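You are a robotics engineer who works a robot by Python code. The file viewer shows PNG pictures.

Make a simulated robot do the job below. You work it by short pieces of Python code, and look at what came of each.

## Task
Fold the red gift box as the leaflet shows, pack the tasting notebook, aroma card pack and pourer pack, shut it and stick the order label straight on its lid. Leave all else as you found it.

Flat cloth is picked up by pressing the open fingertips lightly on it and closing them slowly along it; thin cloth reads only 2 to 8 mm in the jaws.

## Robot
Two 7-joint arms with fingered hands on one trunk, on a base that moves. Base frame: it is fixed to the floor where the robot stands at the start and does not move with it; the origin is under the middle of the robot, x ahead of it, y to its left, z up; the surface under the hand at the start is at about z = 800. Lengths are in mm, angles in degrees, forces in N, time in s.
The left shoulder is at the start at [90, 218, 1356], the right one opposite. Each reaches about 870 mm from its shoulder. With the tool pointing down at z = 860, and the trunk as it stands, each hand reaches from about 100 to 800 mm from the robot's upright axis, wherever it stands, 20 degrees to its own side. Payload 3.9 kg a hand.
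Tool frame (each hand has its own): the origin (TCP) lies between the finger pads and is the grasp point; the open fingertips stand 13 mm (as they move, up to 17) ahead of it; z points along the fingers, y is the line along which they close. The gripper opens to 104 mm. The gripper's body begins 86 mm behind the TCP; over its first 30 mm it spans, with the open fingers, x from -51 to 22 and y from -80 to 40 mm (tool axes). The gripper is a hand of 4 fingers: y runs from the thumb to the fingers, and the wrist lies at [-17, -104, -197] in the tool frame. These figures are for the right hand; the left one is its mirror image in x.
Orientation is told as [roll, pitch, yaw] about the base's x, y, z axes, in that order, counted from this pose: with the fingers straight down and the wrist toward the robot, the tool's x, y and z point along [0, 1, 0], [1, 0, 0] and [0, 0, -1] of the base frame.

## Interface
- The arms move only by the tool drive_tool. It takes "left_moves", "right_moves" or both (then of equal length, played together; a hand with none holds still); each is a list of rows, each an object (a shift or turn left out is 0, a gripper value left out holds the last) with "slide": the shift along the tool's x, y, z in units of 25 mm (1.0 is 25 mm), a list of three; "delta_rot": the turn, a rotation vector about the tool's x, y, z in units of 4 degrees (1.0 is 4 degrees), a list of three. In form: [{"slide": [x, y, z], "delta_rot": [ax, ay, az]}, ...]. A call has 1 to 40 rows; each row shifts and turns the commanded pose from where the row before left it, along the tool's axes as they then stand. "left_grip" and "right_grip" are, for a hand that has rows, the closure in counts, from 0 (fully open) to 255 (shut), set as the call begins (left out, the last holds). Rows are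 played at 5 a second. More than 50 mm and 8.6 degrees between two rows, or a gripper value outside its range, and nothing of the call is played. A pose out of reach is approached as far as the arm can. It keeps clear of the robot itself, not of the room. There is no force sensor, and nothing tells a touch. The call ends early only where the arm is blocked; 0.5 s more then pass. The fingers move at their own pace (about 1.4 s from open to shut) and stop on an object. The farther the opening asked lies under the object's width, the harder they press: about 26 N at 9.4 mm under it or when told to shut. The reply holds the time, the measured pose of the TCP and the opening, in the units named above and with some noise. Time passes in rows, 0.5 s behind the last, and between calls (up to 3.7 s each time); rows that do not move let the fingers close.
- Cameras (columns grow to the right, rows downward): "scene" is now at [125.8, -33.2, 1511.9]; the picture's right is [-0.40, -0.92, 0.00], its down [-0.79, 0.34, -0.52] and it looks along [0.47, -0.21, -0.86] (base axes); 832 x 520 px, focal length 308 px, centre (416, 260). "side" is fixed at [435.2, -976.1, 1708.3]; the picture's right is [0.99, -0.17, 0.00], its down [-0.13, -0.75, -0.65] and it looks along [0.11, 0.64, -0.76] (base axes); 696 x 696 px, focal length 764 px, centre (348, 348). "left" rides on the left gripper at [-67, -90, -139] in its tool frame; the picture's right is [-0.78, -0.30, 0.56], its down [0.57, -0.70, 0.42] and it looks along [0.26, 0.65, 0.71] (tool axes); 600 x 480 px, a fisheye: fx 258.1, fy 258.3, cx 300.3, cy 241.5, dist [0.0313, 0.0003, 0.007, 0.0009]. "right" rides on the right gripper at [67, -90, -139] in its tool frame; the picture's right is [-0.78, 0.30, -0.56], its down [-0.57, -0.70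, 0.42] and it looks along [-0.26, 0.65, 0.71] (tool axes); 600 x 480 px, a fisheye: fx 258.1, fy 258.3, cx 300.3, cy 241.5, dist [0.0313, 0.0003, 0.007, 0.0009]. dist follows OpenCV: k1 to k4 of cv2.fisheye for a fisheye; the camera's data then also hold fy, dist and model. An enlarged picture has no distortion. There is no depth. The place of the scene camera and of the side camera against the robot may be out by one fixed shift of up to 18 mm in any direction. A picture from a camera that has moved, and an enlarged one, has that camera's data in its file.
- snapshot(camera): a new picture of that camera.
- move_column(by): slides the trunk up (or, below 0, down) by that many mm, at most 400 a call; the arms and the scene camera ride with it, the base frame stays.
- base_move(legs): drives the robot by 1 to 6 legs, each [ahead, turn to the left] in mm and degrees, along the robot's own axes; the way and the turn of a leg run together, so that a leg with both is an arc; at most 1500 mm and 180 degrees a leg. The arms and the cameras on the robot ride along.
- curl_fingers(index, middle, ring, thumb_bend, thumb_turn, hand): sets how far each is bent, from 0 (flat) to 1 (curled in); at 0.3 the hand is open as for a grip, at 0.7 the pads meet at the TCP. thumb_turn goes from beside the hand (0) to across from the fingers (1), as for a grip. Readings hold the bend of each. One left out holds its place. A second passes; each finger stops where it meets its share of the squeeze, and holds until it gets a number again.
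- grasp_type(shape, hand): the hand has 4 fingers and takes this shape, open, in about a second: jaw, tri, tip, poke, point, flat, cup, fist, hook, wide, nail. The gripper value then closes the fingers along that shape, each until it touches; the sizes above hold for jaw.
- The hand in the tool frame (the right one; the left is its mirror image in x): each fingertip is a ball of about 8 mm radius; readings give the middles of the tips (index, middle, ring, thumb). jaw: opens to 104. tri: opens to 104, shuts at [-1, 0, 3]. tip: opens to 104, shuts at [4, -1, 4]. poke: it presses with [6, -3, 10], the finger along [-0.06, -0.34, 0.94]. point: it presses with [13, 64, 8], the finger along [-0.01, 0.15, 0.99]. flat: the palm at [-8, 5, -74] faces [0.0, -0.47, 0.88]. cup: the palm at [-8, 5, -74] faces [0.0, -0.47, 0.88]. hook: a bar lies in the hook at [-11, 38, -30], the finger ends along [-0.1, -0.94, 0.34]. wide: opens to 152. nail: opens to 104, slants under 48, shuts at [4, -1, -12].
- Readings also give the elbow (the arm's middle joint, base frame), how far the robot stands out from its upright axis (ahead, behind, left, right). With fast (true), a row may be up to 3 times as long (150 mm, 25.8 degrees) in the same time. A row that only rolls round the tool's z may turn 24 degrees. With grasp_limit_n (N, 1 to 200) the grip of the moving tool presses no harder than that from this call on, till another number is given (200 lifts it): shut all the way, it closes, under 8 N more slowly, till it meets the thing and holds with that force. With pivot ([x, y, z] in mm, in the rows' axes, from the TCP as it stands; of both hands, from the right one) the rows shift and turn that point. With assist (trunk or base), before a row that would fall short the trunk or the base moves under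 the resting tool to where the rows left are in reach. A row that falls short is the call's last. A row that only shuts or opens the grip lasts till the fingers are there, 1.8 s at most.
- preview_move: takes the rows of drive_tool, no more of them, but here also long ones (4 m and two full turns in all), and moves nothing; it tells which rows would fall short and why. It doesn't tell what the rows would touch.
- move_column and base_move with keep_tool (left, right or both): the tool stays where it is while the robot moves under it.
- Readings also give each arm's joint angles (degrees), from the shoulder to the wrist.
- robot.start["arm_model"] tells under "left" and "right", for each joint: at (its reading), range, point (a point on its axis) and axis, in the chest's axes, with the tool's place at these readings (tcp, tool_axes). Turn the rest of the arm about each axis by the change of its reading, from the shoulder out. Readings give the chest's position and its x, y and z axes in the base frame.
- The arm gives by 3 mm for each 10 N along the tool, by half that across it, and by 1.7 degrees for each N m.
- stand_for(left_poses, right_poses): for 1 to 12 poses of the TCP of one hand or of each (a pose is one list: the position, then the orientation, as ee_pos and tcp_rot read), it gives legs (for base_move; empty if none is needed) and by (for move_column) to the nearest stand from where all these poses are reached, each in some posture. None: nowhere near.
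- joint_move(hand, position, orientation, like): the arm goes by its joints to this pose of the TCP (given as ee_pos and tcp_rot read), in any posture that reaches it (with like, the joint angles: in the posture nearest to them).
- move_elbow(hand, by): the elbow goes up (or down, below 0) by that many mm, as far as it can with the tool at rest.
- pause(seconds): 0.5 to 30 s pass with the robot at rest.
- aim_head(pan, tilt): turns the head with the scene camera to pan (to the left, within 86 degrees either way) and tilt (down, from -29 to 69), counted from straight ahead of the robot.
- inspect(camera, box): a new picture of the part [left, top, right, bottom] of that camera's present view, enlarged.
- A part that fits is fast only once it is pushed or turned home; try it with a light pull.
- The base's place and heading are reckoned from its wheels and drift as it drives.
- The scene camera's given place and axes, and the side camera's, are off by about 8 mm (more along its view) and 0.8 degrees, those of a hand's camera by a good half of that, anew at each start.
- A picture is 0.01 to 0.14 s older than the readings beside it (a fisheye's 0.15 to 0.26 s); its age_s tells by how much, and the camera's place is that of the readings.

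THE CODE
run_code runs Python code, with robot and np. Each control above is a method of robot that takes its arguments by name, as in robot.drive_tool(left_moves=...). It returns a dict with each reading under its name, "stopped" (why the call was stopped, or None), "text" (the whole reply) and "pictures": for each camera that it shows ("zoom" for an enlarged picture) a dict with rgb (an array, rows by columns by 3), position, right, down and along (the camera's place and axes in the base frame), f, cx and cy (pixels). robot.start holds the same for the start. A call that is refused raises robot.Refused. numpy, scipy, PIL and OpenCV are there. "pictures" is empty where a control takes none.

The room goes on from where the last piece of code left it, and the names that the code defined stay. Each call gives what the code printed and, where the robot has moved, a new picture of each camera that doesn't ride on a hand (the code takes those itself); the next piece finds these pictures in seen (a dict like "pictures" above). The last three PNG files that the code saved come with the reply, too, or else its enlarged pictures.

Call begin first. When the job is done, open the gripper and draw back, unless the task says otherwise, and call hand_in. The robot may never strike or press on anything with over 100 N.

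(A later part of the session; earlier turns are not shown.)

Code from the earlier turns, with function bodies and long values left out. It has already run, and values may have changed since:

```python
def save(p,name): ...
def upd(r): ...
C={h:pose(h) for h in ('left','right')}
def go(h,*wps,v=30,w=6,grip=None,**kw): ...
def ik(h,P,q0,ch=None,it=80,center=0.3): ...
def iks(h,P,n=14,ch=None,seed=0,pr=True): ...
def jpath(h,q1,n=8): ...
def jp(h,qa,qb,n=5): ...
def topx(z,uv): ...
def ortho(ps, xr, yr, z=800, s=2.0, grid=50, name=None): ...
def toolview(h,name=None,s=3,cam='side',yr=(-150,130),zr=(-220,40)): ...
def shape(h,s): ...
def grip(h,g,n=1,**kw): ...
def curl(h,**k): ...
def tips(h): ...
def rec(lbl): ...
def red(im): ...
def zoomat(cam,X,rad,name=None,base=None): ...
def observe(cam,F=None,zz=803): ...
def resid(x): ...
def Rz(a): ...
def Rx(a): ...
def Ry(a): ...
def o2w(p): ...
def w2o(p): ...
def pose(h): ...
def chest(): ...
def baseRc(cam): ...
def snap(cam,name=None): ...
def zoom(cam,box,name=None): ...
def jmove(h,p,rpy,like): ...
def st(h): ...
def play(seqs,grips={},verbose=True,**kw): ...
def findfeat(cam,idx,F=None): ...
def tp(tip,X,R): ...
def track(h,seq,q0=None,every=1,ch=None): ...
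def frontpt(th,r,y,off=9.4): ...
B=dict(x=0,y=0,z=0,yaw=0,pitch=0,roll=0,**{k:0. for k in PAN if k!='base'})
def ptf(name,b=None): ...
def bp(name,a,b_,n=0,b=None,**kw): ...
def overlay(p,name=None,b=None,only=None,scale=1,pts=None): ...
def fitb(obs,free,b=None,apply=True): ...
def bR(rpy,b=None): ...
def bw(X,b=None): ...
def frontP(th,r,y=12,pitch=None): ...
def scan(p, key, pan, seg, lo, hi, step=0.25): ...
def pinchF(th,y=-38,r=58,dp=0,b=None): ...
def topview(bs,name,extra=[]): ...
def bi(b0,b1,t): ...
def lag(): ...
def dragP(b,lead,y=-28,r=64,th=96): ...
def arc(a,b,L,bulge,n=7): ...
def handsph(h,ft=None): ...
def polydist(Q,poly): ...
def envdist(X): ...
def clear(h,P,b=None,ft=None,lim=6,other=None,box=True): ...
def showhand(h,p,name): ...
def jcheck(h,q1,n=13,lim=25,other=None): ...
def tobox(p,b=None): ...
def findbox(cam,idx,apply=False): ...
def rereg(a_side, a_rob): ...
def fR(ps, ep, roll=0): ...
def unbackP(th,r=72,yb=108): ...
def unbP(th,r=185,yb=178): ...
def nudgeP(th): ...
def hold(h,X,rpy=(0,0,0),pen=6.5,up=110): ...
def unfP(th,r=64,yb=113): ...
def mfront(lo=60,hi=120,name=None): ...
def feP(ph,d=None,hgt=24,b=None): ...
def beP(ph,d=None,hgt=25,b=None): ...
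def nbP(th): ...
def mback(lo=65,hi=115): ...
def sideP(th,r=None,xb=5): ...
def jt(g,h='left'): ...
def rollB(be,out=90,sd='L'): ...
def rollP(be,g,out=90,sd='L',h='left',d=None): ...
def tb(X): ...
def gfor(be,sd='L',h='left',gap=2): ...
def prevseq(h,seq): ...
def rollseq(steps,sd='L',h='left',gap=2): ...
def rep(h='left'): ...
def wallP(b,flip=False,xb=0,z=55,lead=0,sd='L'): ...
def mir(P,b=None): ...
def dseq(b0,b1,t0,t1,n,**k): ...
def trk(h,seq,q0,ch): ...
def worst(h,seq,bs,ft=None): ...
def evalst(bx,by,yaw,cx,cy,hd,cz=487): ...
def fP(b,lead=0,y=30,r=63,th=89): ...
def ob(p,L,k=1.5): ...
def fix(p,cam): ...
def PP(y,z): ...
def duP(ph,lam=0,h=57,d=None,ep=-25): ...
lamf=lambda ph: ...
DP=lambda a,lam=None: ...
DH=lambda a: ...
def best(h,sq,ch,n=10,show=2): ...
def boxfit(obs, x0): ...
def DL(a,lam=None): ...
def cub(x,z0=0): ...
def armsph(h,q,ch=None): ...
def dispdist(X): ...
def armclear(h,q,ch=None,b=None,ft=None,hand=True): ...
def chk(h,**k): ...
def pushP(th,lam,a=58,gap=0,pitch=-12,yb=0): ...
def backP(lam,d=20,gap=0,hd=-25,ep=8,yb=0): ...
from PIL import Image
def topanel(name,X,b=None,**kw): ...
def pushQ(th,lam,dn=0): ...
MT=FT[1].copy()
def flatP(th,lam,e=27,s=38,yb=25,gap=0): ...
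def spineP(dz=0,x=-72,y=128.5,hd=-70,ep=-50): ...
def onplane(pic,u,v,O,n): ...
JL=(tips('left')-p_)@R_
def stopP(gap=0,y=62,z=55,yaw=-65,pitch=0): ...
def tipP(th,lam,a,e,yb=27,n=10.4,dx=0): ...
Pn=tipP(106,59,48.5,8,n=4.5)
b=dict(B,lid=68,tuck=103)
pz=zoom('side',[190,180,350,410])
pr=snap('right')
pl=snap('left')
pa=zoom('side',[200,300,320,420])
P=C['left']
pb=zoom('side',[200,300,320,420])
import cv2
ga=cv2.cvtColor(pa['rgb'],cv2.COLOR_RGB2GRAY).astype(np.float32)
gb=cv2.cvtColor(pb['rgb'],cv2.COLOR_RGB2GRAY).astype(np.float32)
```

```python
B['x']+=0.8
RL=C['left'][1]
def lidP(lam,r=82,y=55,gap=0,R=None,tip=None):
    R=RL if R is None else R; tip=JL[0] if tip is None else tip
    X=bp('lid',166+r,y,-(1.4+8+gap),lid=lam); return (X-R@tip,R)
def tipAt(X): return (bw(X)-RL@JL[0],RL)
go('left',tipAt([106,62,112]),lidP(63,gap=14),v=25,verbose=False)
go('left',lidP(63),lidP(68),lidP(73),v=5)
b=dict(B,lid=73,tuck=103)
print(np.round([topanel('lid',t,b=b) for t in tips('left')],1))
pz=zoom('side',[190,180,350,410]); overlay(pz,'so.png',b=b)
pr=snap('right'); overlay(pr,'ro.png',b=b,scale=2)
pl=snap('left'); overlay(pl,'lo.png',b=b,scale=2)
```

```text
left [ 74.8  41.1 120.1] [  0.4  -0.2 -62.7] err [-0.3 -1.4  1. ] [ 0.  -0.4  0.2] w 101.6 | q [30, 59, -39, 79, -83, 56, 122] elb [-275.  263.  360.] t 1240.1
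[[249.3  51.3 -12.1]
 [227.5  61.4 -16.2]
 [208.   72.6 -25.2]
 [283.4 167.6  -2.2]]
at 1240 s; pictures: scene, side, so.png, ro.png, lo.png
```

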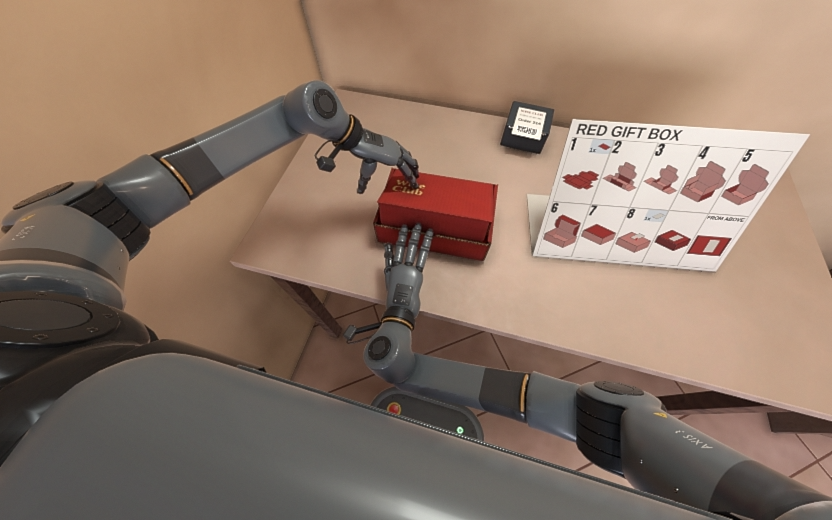

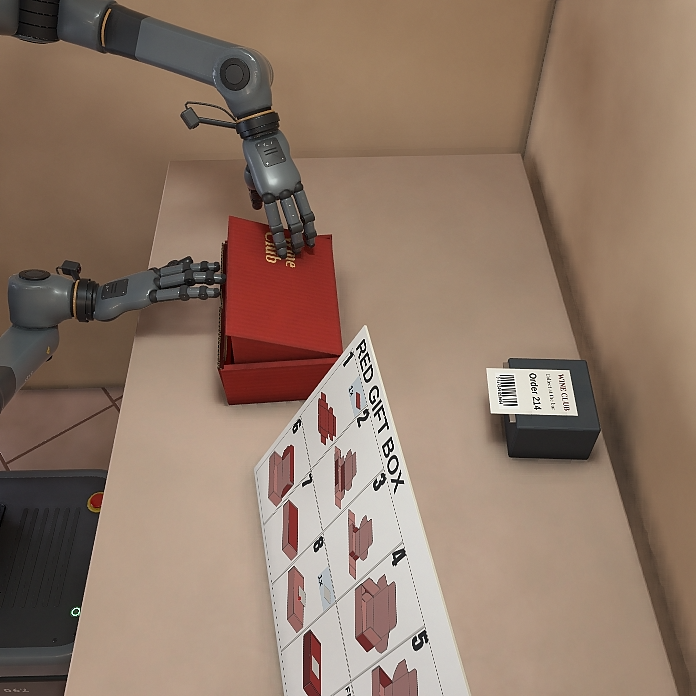

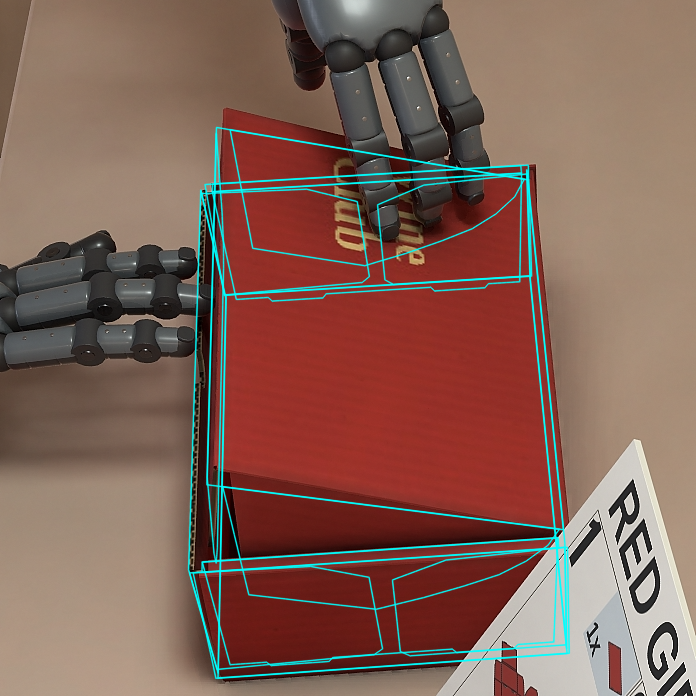

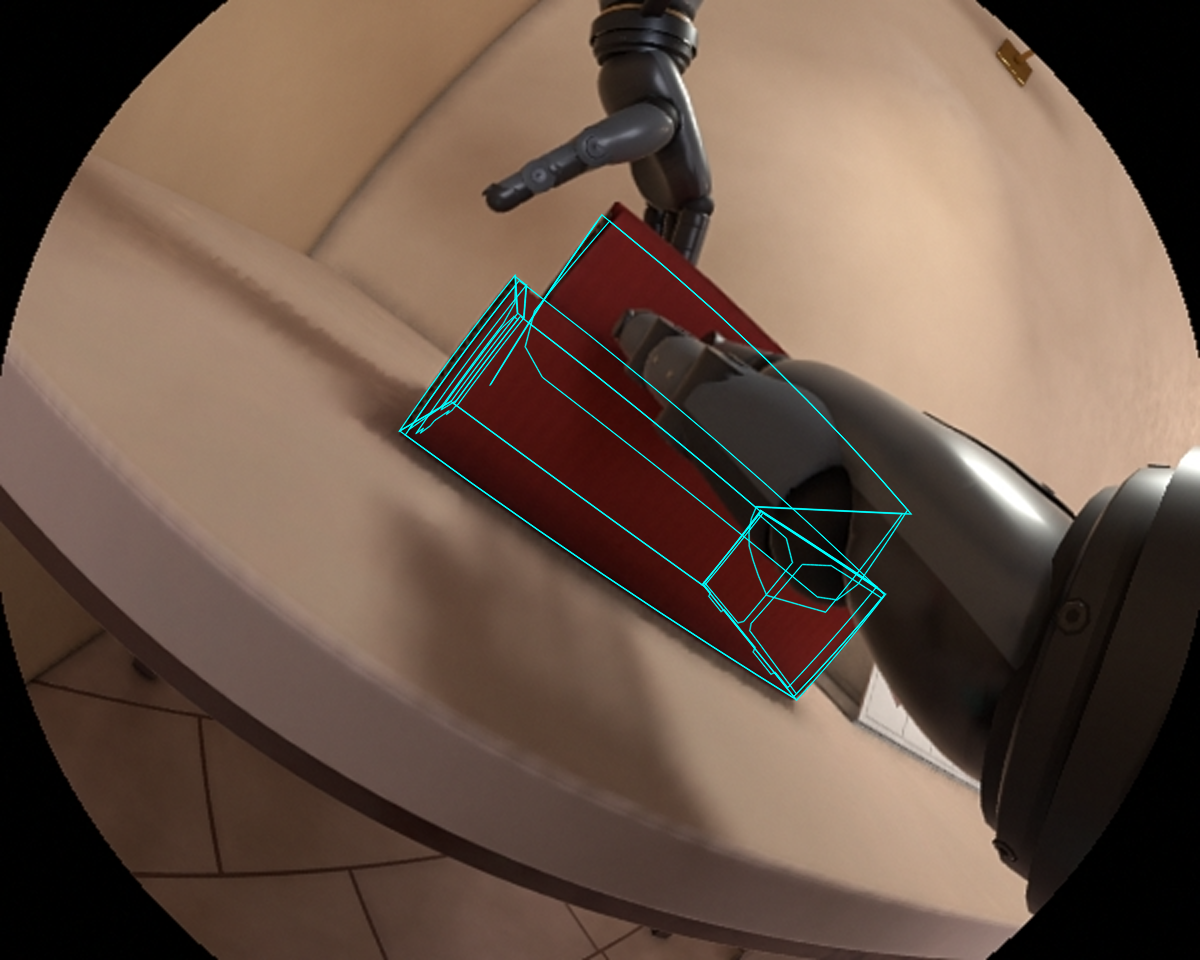

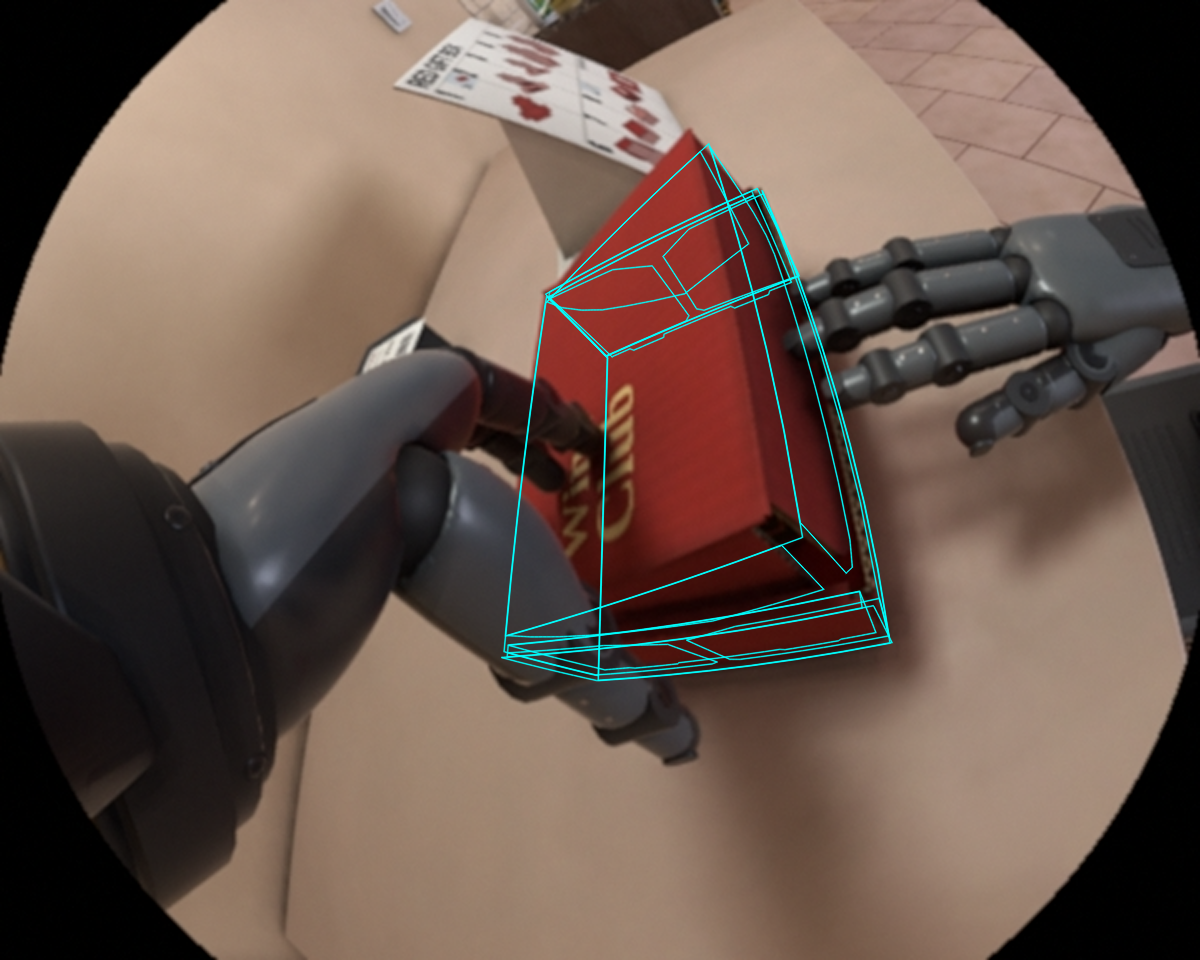

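```python
B['x']+=3.5
go('left',lidP(75),lidP(79),v=4)
P=C['right']
go('right',(P[0]+Rz(B['yaw'])@np.array([-12,0,1]),P[1]),v=4,verbose=False)
go('right',(P[0]+Rz(B['yaw'])@np.array([-45,0,25]),P[1]),v=15)
pz=zoom('side',[190,200,350,410]); save(pz,'s.png')
pl=zoom('left',[300,60,500,340]); save(pl,'l.png')
pr=snap('right'); overlay(pr,'ro.png',b=dict(B,lid=76,tuck=98),scale=2)
```

```text
left [ 75.4  41.7 112.6] [  0.3  -0.4 -63. ] err [-0.2 -0.5  1.6] [-0.2 -0.4 -0.1] w 104.0 | q [30, 58, -39, 78, -82, 55, 121] elb [-274.  263.  358.] t 1241.2
right [-108.1  -45.7   39.1] [ -0.1 -42.2   3.9] err [ 0.2 -0.  -1.5] [-0.1 -0.2 -0. ] w 0.0 | q [22, 8, -97, 78, -57, -88, 112] elb [-305. -404.  214.] t 1244.5
at 1244 s; pictures: scene, side, s.png, l.png, ro.png
```

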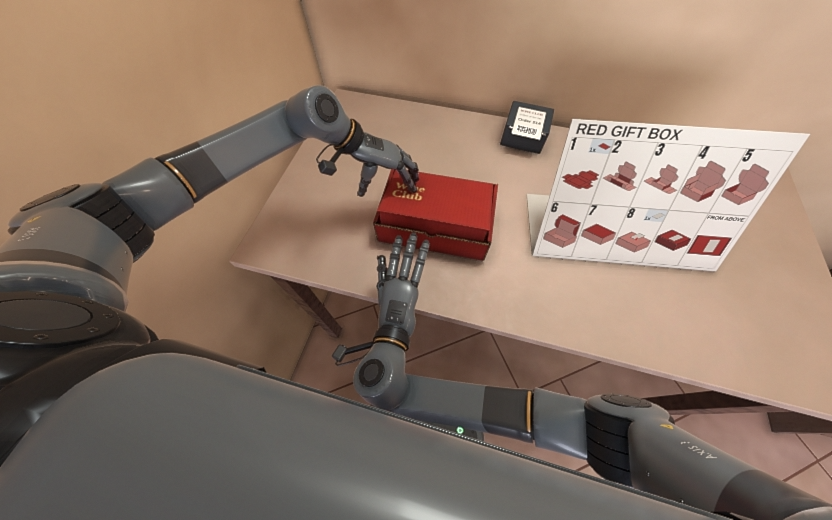

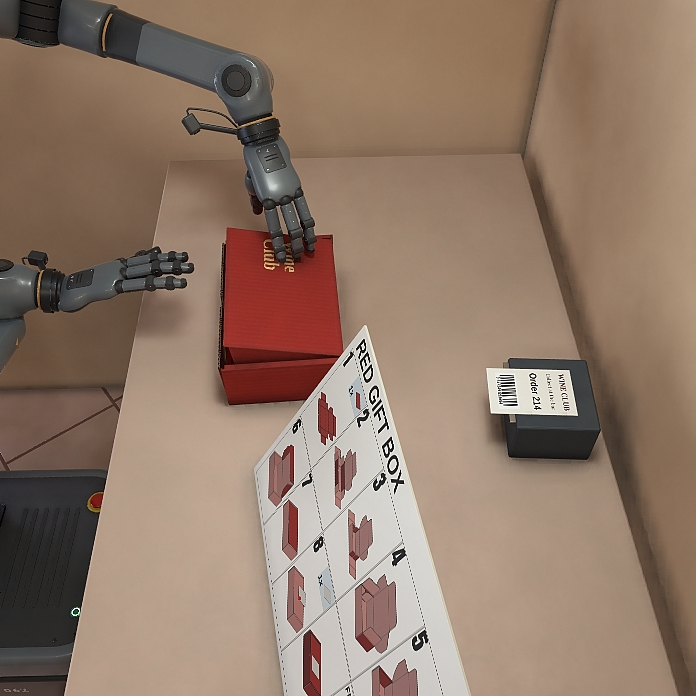

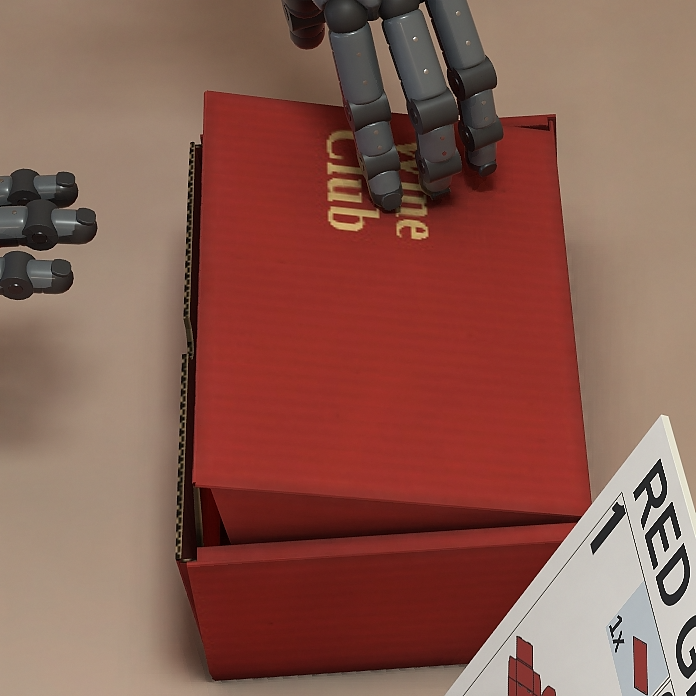

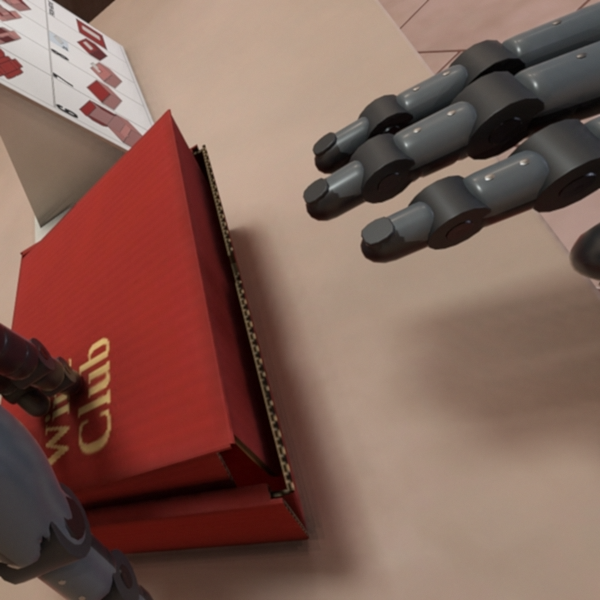

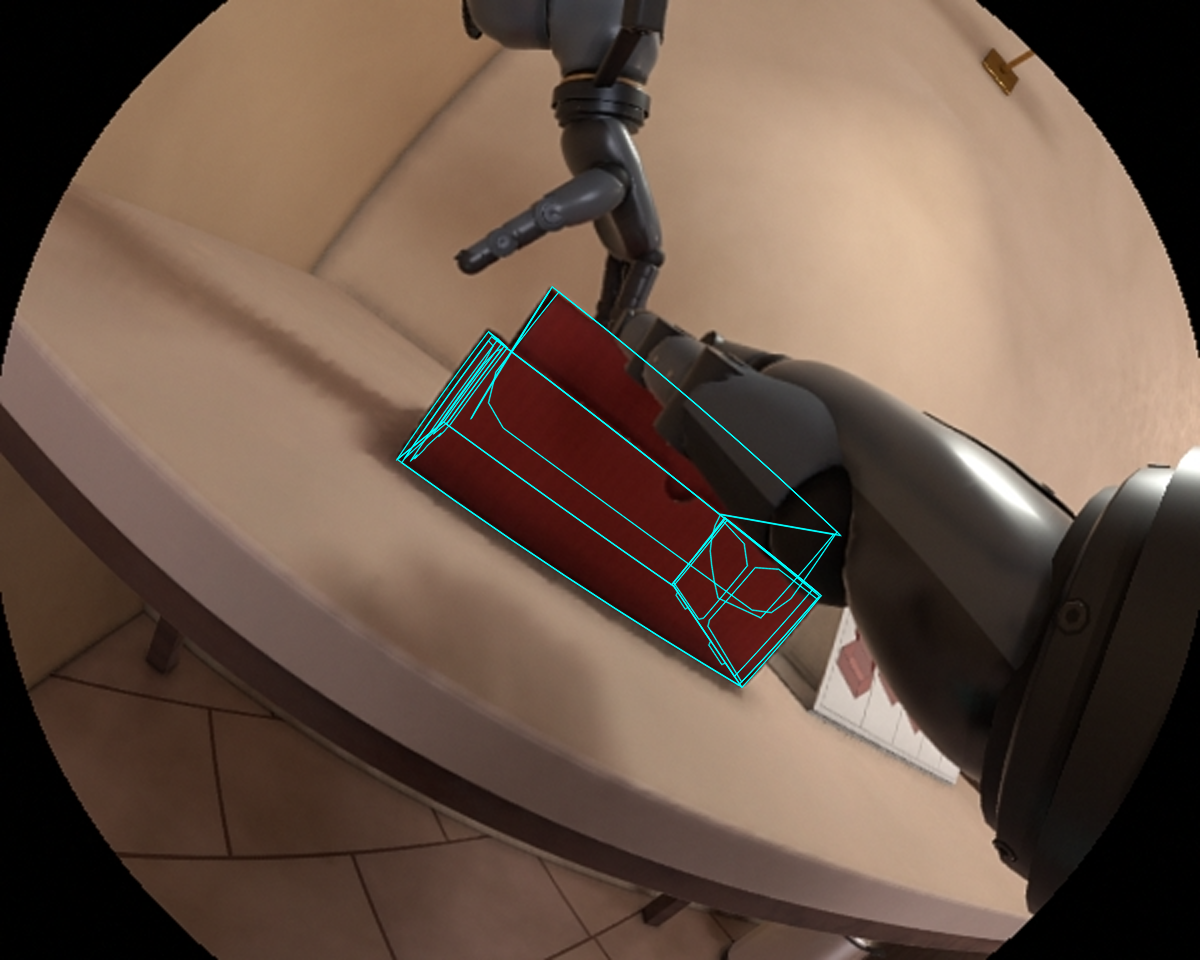

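```python
RR=fR(B['yaw'],-22)
def lidR(lam,gap=0,r=146,y=-45): return lidP(lam,r=r,y=y,gap=gap,R=RR,tip=MT)
P=C['right']
go('right',(P[0]+np.array([0,-30,55]),fR(B['yaw'],-10)),lidR(76,gap=18),v=18,w=5)
go('right',lidR(76),lidR(82),lidR(87),v=5)
print(np.round([tb(t) for t in tips('right')],1),np.round([tb(t) for t in tips('left')],1))
pz=zoom('side',[190,200,350,410]); save(pz,'s.png')
pl=zoom('left',[260,60,500,380]); save(pl,'l.png')
```

```text
right [ -50.6 -114.5   89.3] [ -0.3 -20.3   4.1] err [-0.7 -0.3 -1.7] [-0.3 -0.3  0.1] w 0.0 | q [25, 23, -81, 107, -30, -82, 89] elb [-277. -482.  233.] t 1246.6
right [ -61.4 -113.6   44.8] [ -0.4 -20.5   4. ] err [-1.2  1.4 -1.3] [-0.3 -0.5 -0. ] w 0.0 | q [23, 23, -84, 100, -34, -79, 95] elb [-290. -480.  227.] t 1249.3
[[ -73.5  -15.2  100.6]
 [ -60.6  -43.3   99.4]
 [ -70.9  -71.   101.5]
 [-117.2    8.2  108.5]] [[  5.7  54.  107.7]
 [ 26.9  62.3 106.2]
 [ 48.3  73.4 109. ]
 [-30.1 168.8 110.1]]
at 1249 s; pictures: scene, side, s.png, l.png
```

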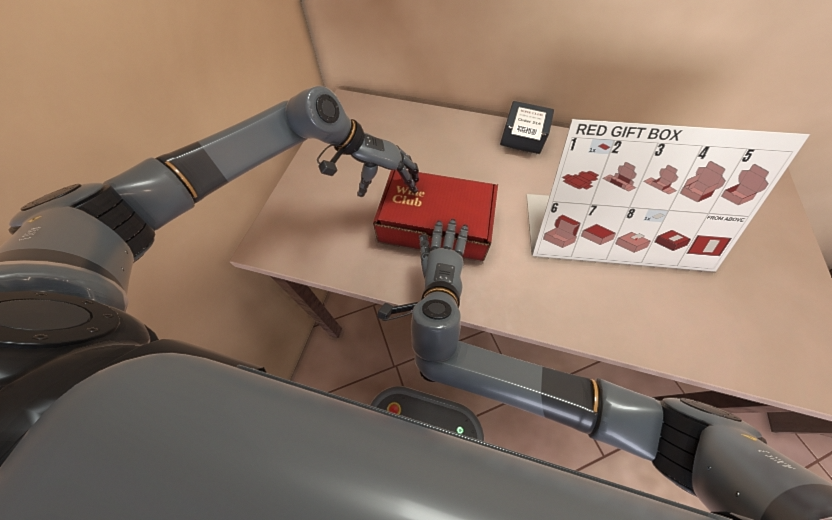

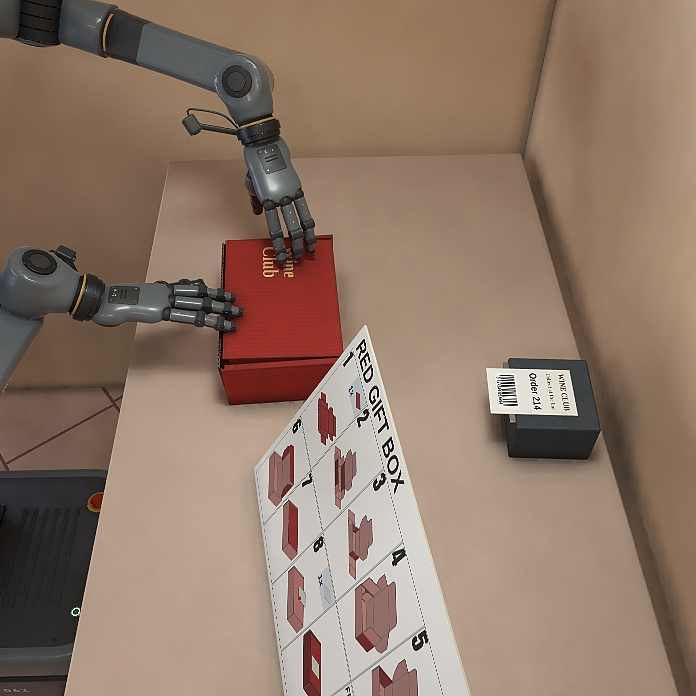

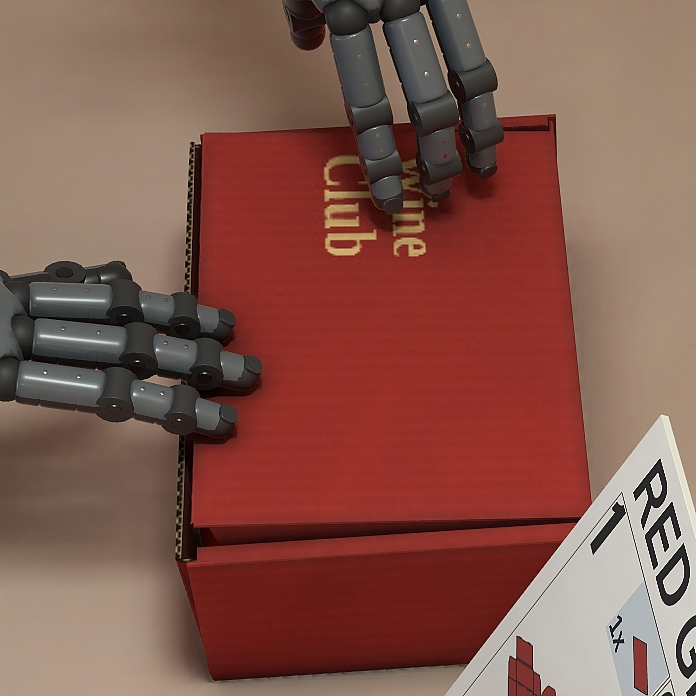

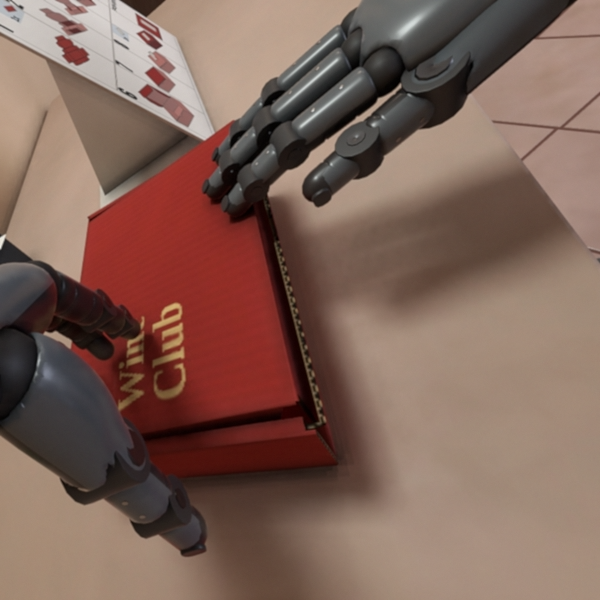

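```python
go('right',lidR(89.5),lidR(92),v=3)
print(np.round([tb(t) for t in tips('right')],1))
r=robot.pause(seconds=12); upd(r)
print(np.round([tb(t) for t in tips('right')],1))
pz=zoom('side',[190,200,350,410]); save(pz,'s0.png')
go('right',lidR(90,gap=5),lidR(90,gap=22),v=3)
r=robot.pause(seconds=3); upd(r)
pz=zoom('side',[190,200,350,410]); save(pz,'s1.png')
pl=zoom('left',[260,60,500,380]); save(pl,'l.png')
```

```text
right [ -60.3 -114.    32.7] [ -0.3 -20.7   4.1] err [ 0.8  1.  -0.7] [-0.2 -0.7  0.1] w 95.8 | q [23, 22, -84, 98, -35, -77, 96] elb [-291. -477.  225.] t 1250.8
[[ -72.7  -15.6   88.8]
 [ -60.7  -43.    89.2]
 [ -69.8  -70.9   89.2]
 [-116.5    7.7   96.6]]
[[ -72.4  -15.8   88.2]
 [ -59.6  -43.6   87.9]
 [ -69.5  -71.1   88.6]
 [-116.1    7.7   96.2]]
right [ -61.9 -115.4   59.2] [ -0.3 -20.5   4. ] err [-1.  -0.4 -1.3] [-0.2 -0.5  0. ] w 95.8 | q [24, 23, -83, 103, -33, -80, 93] elb [-286. -482.  228.] t 1265.1
at 1268 s; pictures: scene, side, s0.png, s1.png, l.png
```

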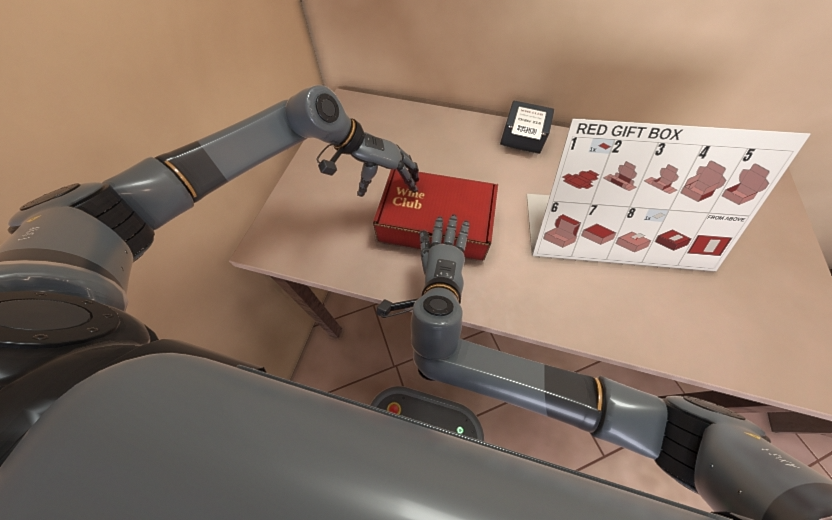

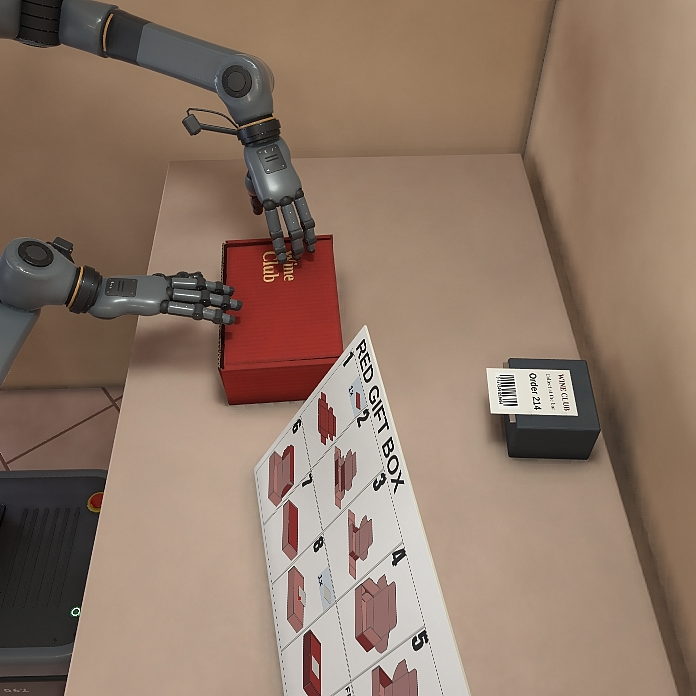

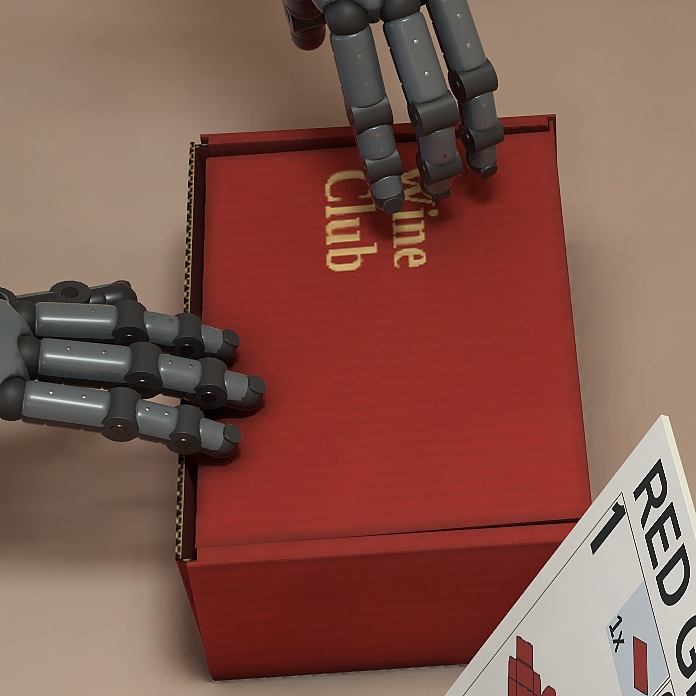

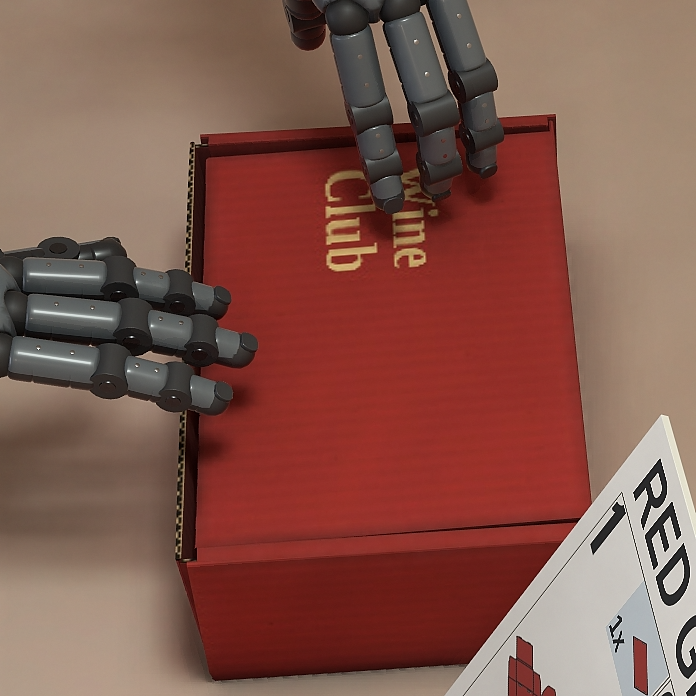

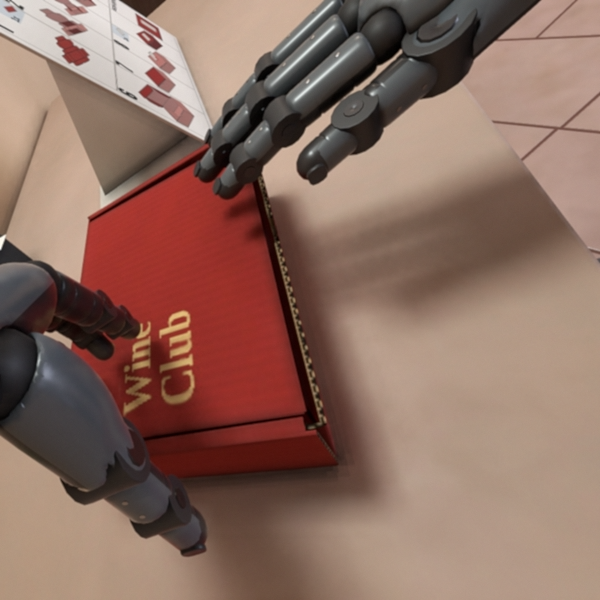

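```python
B.update(lid=91.3,tuck=88)
go('left',tipAt([20,58,135]),tipAt([112,62,125]),tipAt([110,62,58]),v=15)
go('right',(C['right'][0]+np.array([-60,40,30]),fR(B['yaw'],-18)),v=15)
pz=zoom('side',[190,200,350,410]); save(pz,'s1.png')
pl=snap('left'); Image.fromarray(pl['rgb']).resize((1200,960),Image.LANCZOS).save('l2.png')
pr=snap('right'); Image.fromarray(pr['rgb']).resize((1200,960),Image.LANCZOS).save('r2.png')
```

```text
left [178.3  55.   59.2] [  0.4   0.3 -63. ] err [-0.8 -1.2 -2. ] [ 0.4 -0.2 -0.1] w 104.1 | q [47, 37, -42, 35, -79, 59, 99] elb [-187.  169.  346.] t 1271.6
right [-121.9  -76.4   89.6] [ -0.1 -24.    3.8] err [-1.1 -1.4 -0.9] [-0.1 -0.  -0.1] w 95.8 | q [21, 16, -89, 104, -41, -90, 93] elb [-304. -448.  215.] t 1273.2
at 1273 s; pictures: scene, side, s1.png, l2.png, r2.png
```

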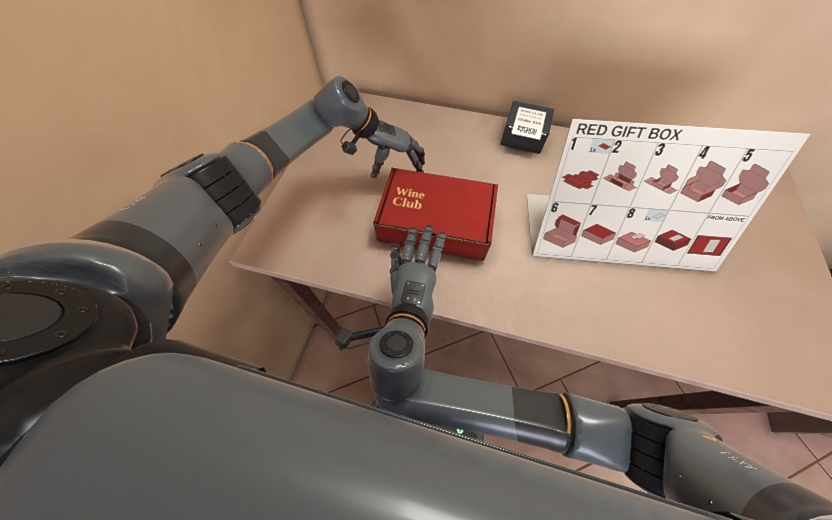

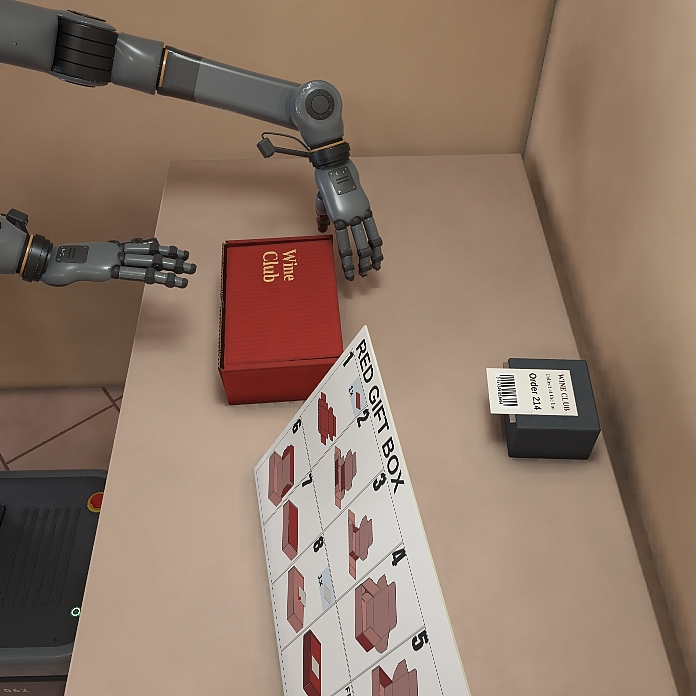

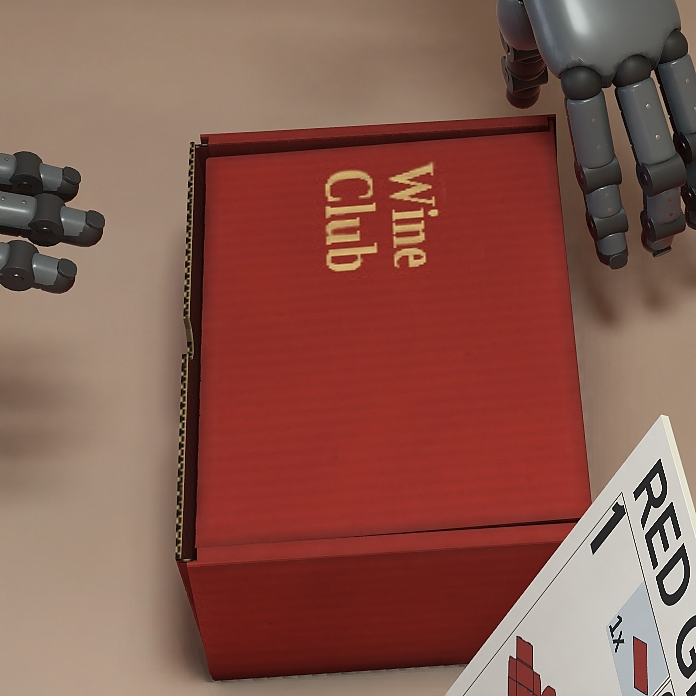

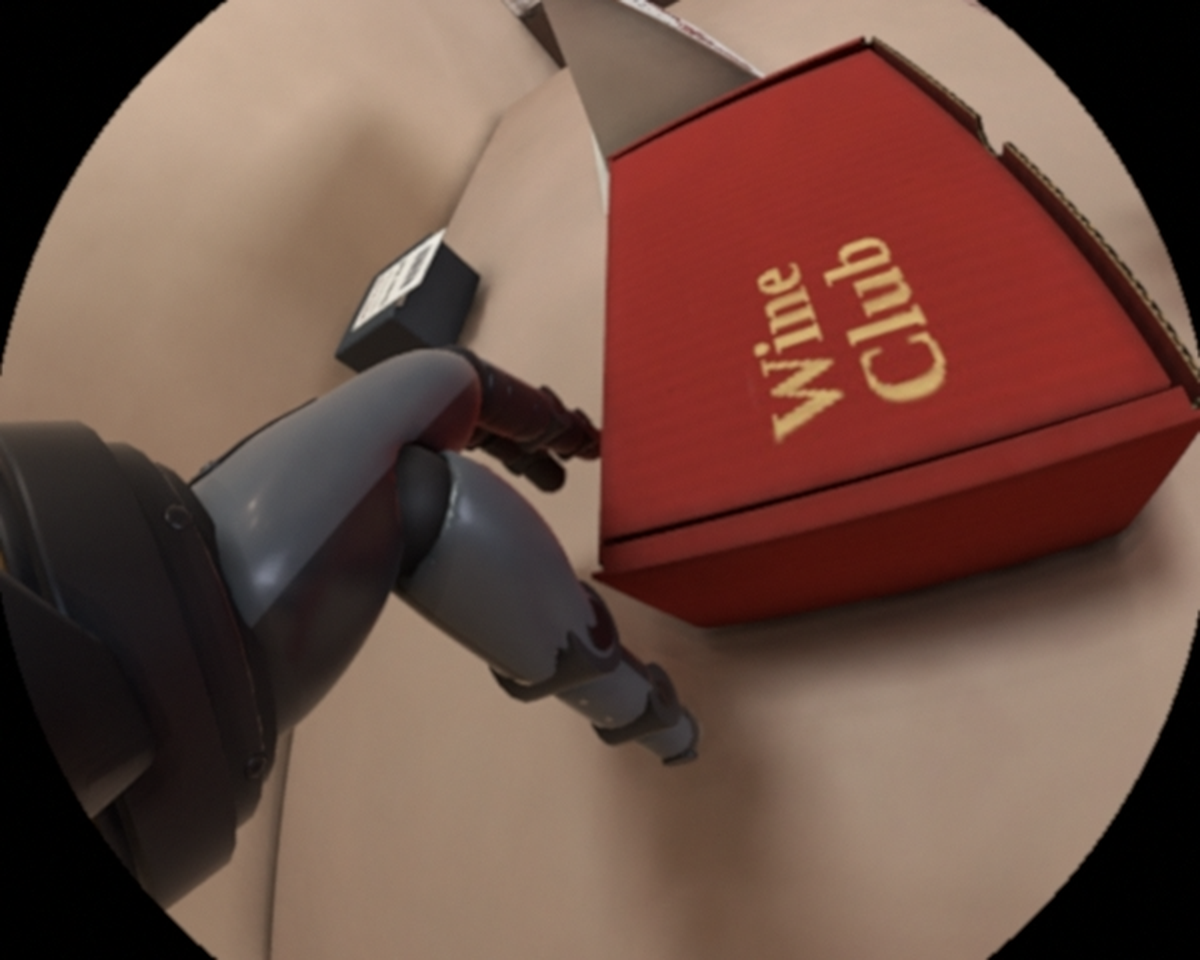

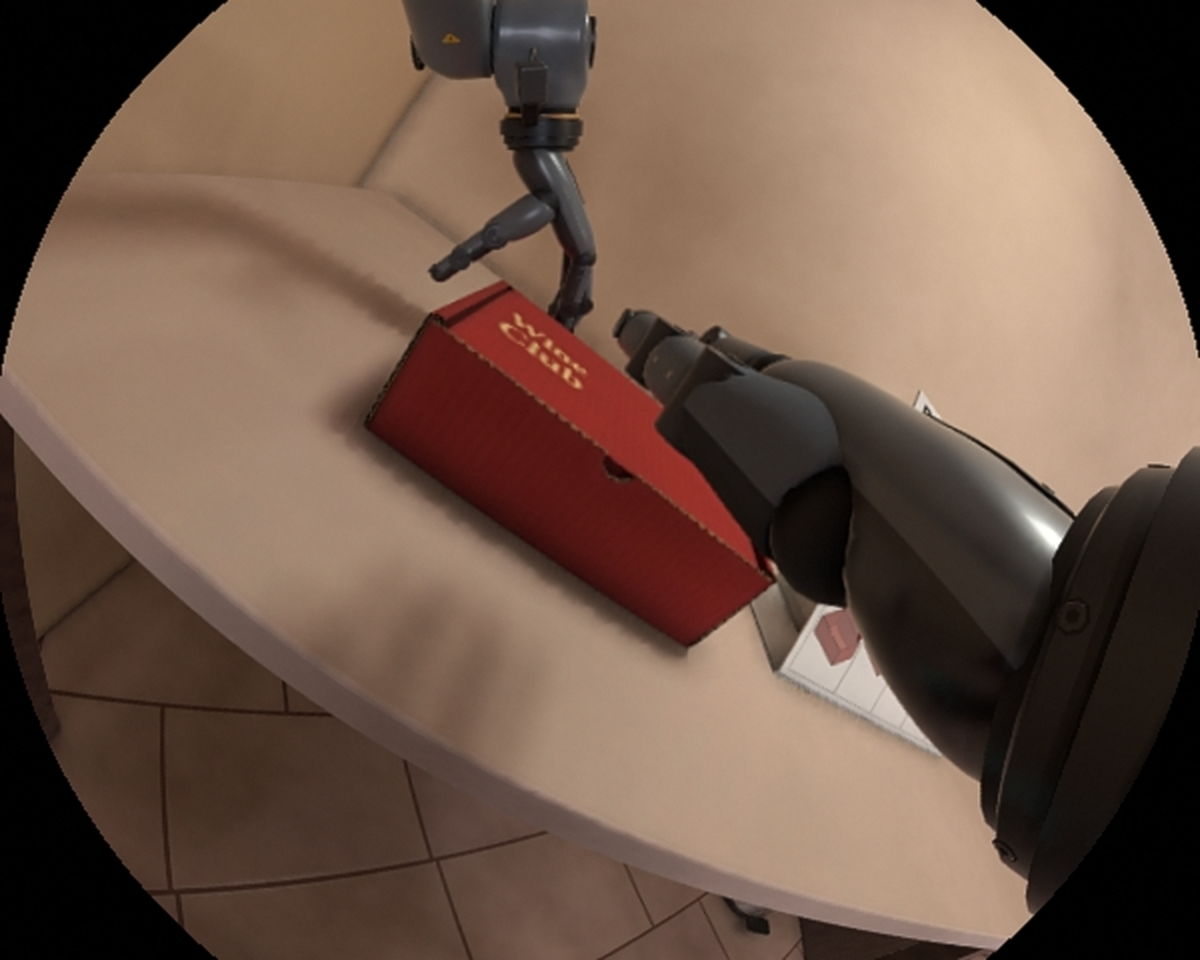

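```python
o=ob(pz,[((213,680),('outR',-85.5,-131,-1.4)),((186,565),('outR',-85.5,-213,-1.4)),((178,559),('front',-165.5,-128,0)),((193,143),('front',-165.5,128,0)),((555,115),('back',166,128,-1.4)),((207,158),('lid',331,120,-1.4))],k=1)
o+=ob(pl,[((701,626),('outL',85.5,131,-1.4)),((593,575),('outL',85.5,213,-1.4)),((1121,532),('outL',-85.5,131,-1.4)),((610,157),('back',166,-128,-1.4)),((872,41),('front',-165.5,-128,0))],k=2)
o+=ob(pr,[((368,427),('front',-84.5,128,-1.4)),((437,319),('front',-165.5,128,-1.4)),((688,647),('front',-84.5,-128,-1.4)),((773,581),('front',-165.5,-128,-1.4))],k=2)
fitb(o,['lid','x','y','yaw','front'])
go('left',stopP(yaw=-67,gap=1),v=4)
RR=fR(B['yaw'],-18)
def frontR(x,y=50,z=68): return (bw([x,y,z])-RR@MT,RR)
print(clear('right',frontR(-97),lim=15), frontR(-97)[0]+RR@np.array([67,-90,-139]))
go('right',frontR(-125),frontR(-103),v=12)
go('right',frontR(-95),v=2)
pz=zoom('side',[190,200,350,410]); save(pz,'s1.png')
print(np.round(tb(tips('right')[1]),1),np.round(tb(tips('left')[0]),1))
```

```text
{'lid': 91.5, 'x': 89.8, 'y': -72.8, 'yaw': 3.5, 'front': 87.6} res [1.6 0.7 0.8 1.1 3.5 1.9 2.2 1.  0.8 2.8 1.  1.7 1.8 2.  0.5]
left [165.8  52.   58.1] [  0.2   0.1 -63.5] err [-0.5 -1.  -0.1] [ 0.2 -0.1 -0.1] w 104.1 | q [44, 39, -43, 40, -79, 59, 101] elb [-197.  180.  339.] t 1274.3
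{'idxtip/front': 11, 'mid/front': 10, 'midtip/front': -2, 'ringtip/front': 8, 'midtip/lid': 8, 'midtip/tuck': 5} [-240.7   35.    98.3]
right [-104.   -24.1    7.1] [ -0.2 -24.    3.8] err [ 0.1 -0.5 -0.8] [-0.2 -0.   0.2] w 95.8 | q [22, 4, -91, 79, -41, -81, 103] elb [-304. -391.  210.] t 1277.1
right [-95.2 -23.3   7.6] [ -0.2 -24.6   3.8] err [ 0.9 -0.2 -0.3] [-0.1 -0.6  0.2] w 95.8 | q [22, 4, -90, 78, -41, -80, 103] elb [-299. -388.  212.] t 1278.6
[-94.2  50.9  68.8] [96.2 60.4 55.4]
at 1279 s; pictures: scene, side, s1.png
```

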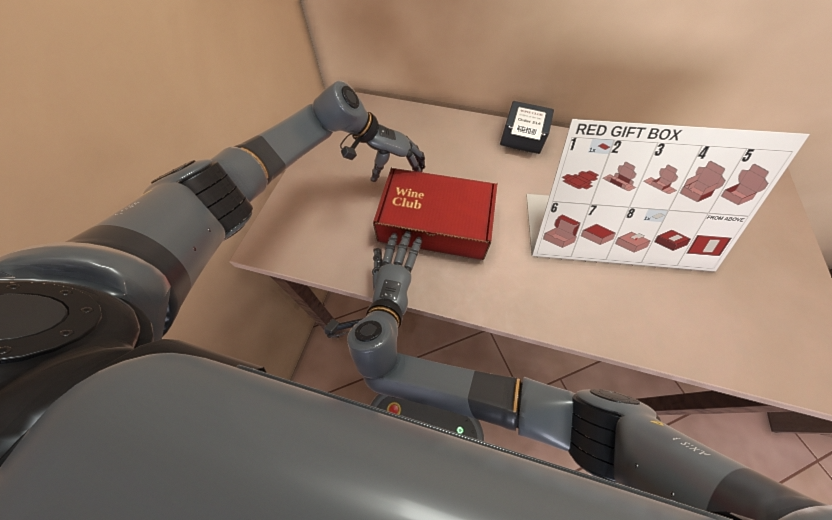

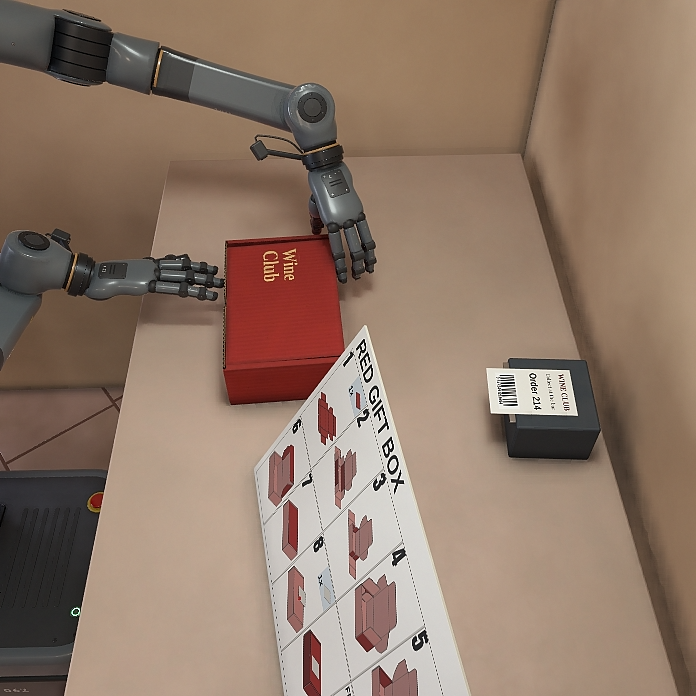

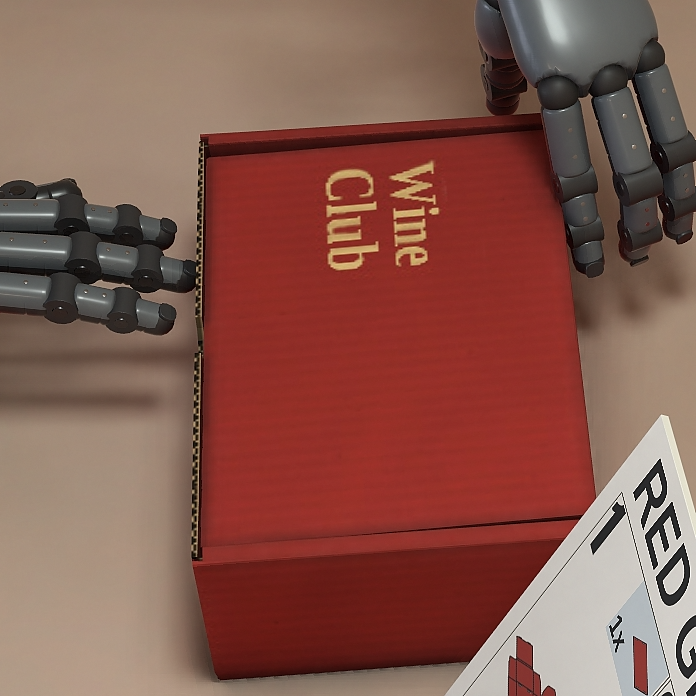

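```python
go('right',frontR(-93.5),v=1.5,verbose=False)
r=robot.pause(seconds=8); upd(r)
go('right',frontR(-101),v=2,verbose=False)
go('right',frontR(-135,z=85),v=10)
go('left',tipAt([112,62,58]),v=5,verbose=False)
r=robot.pause(seconds=4); upd(r)
pz=zoom('side',[190,200,350,410]); save(pz,'s1.png')
```

```text
right [-136.   -26.4   23.8] [ -0.2 -24.3   3.8] err [-0.  -0.8 -1.1] [-0.2 -0.3  0.2] w 95.8 | q [20, 6, -93, 85, -43, -86, 102] elb [-315. -393.  207.] t 1290.3
at 1296 s; pictures: scene, side, s1.png
```

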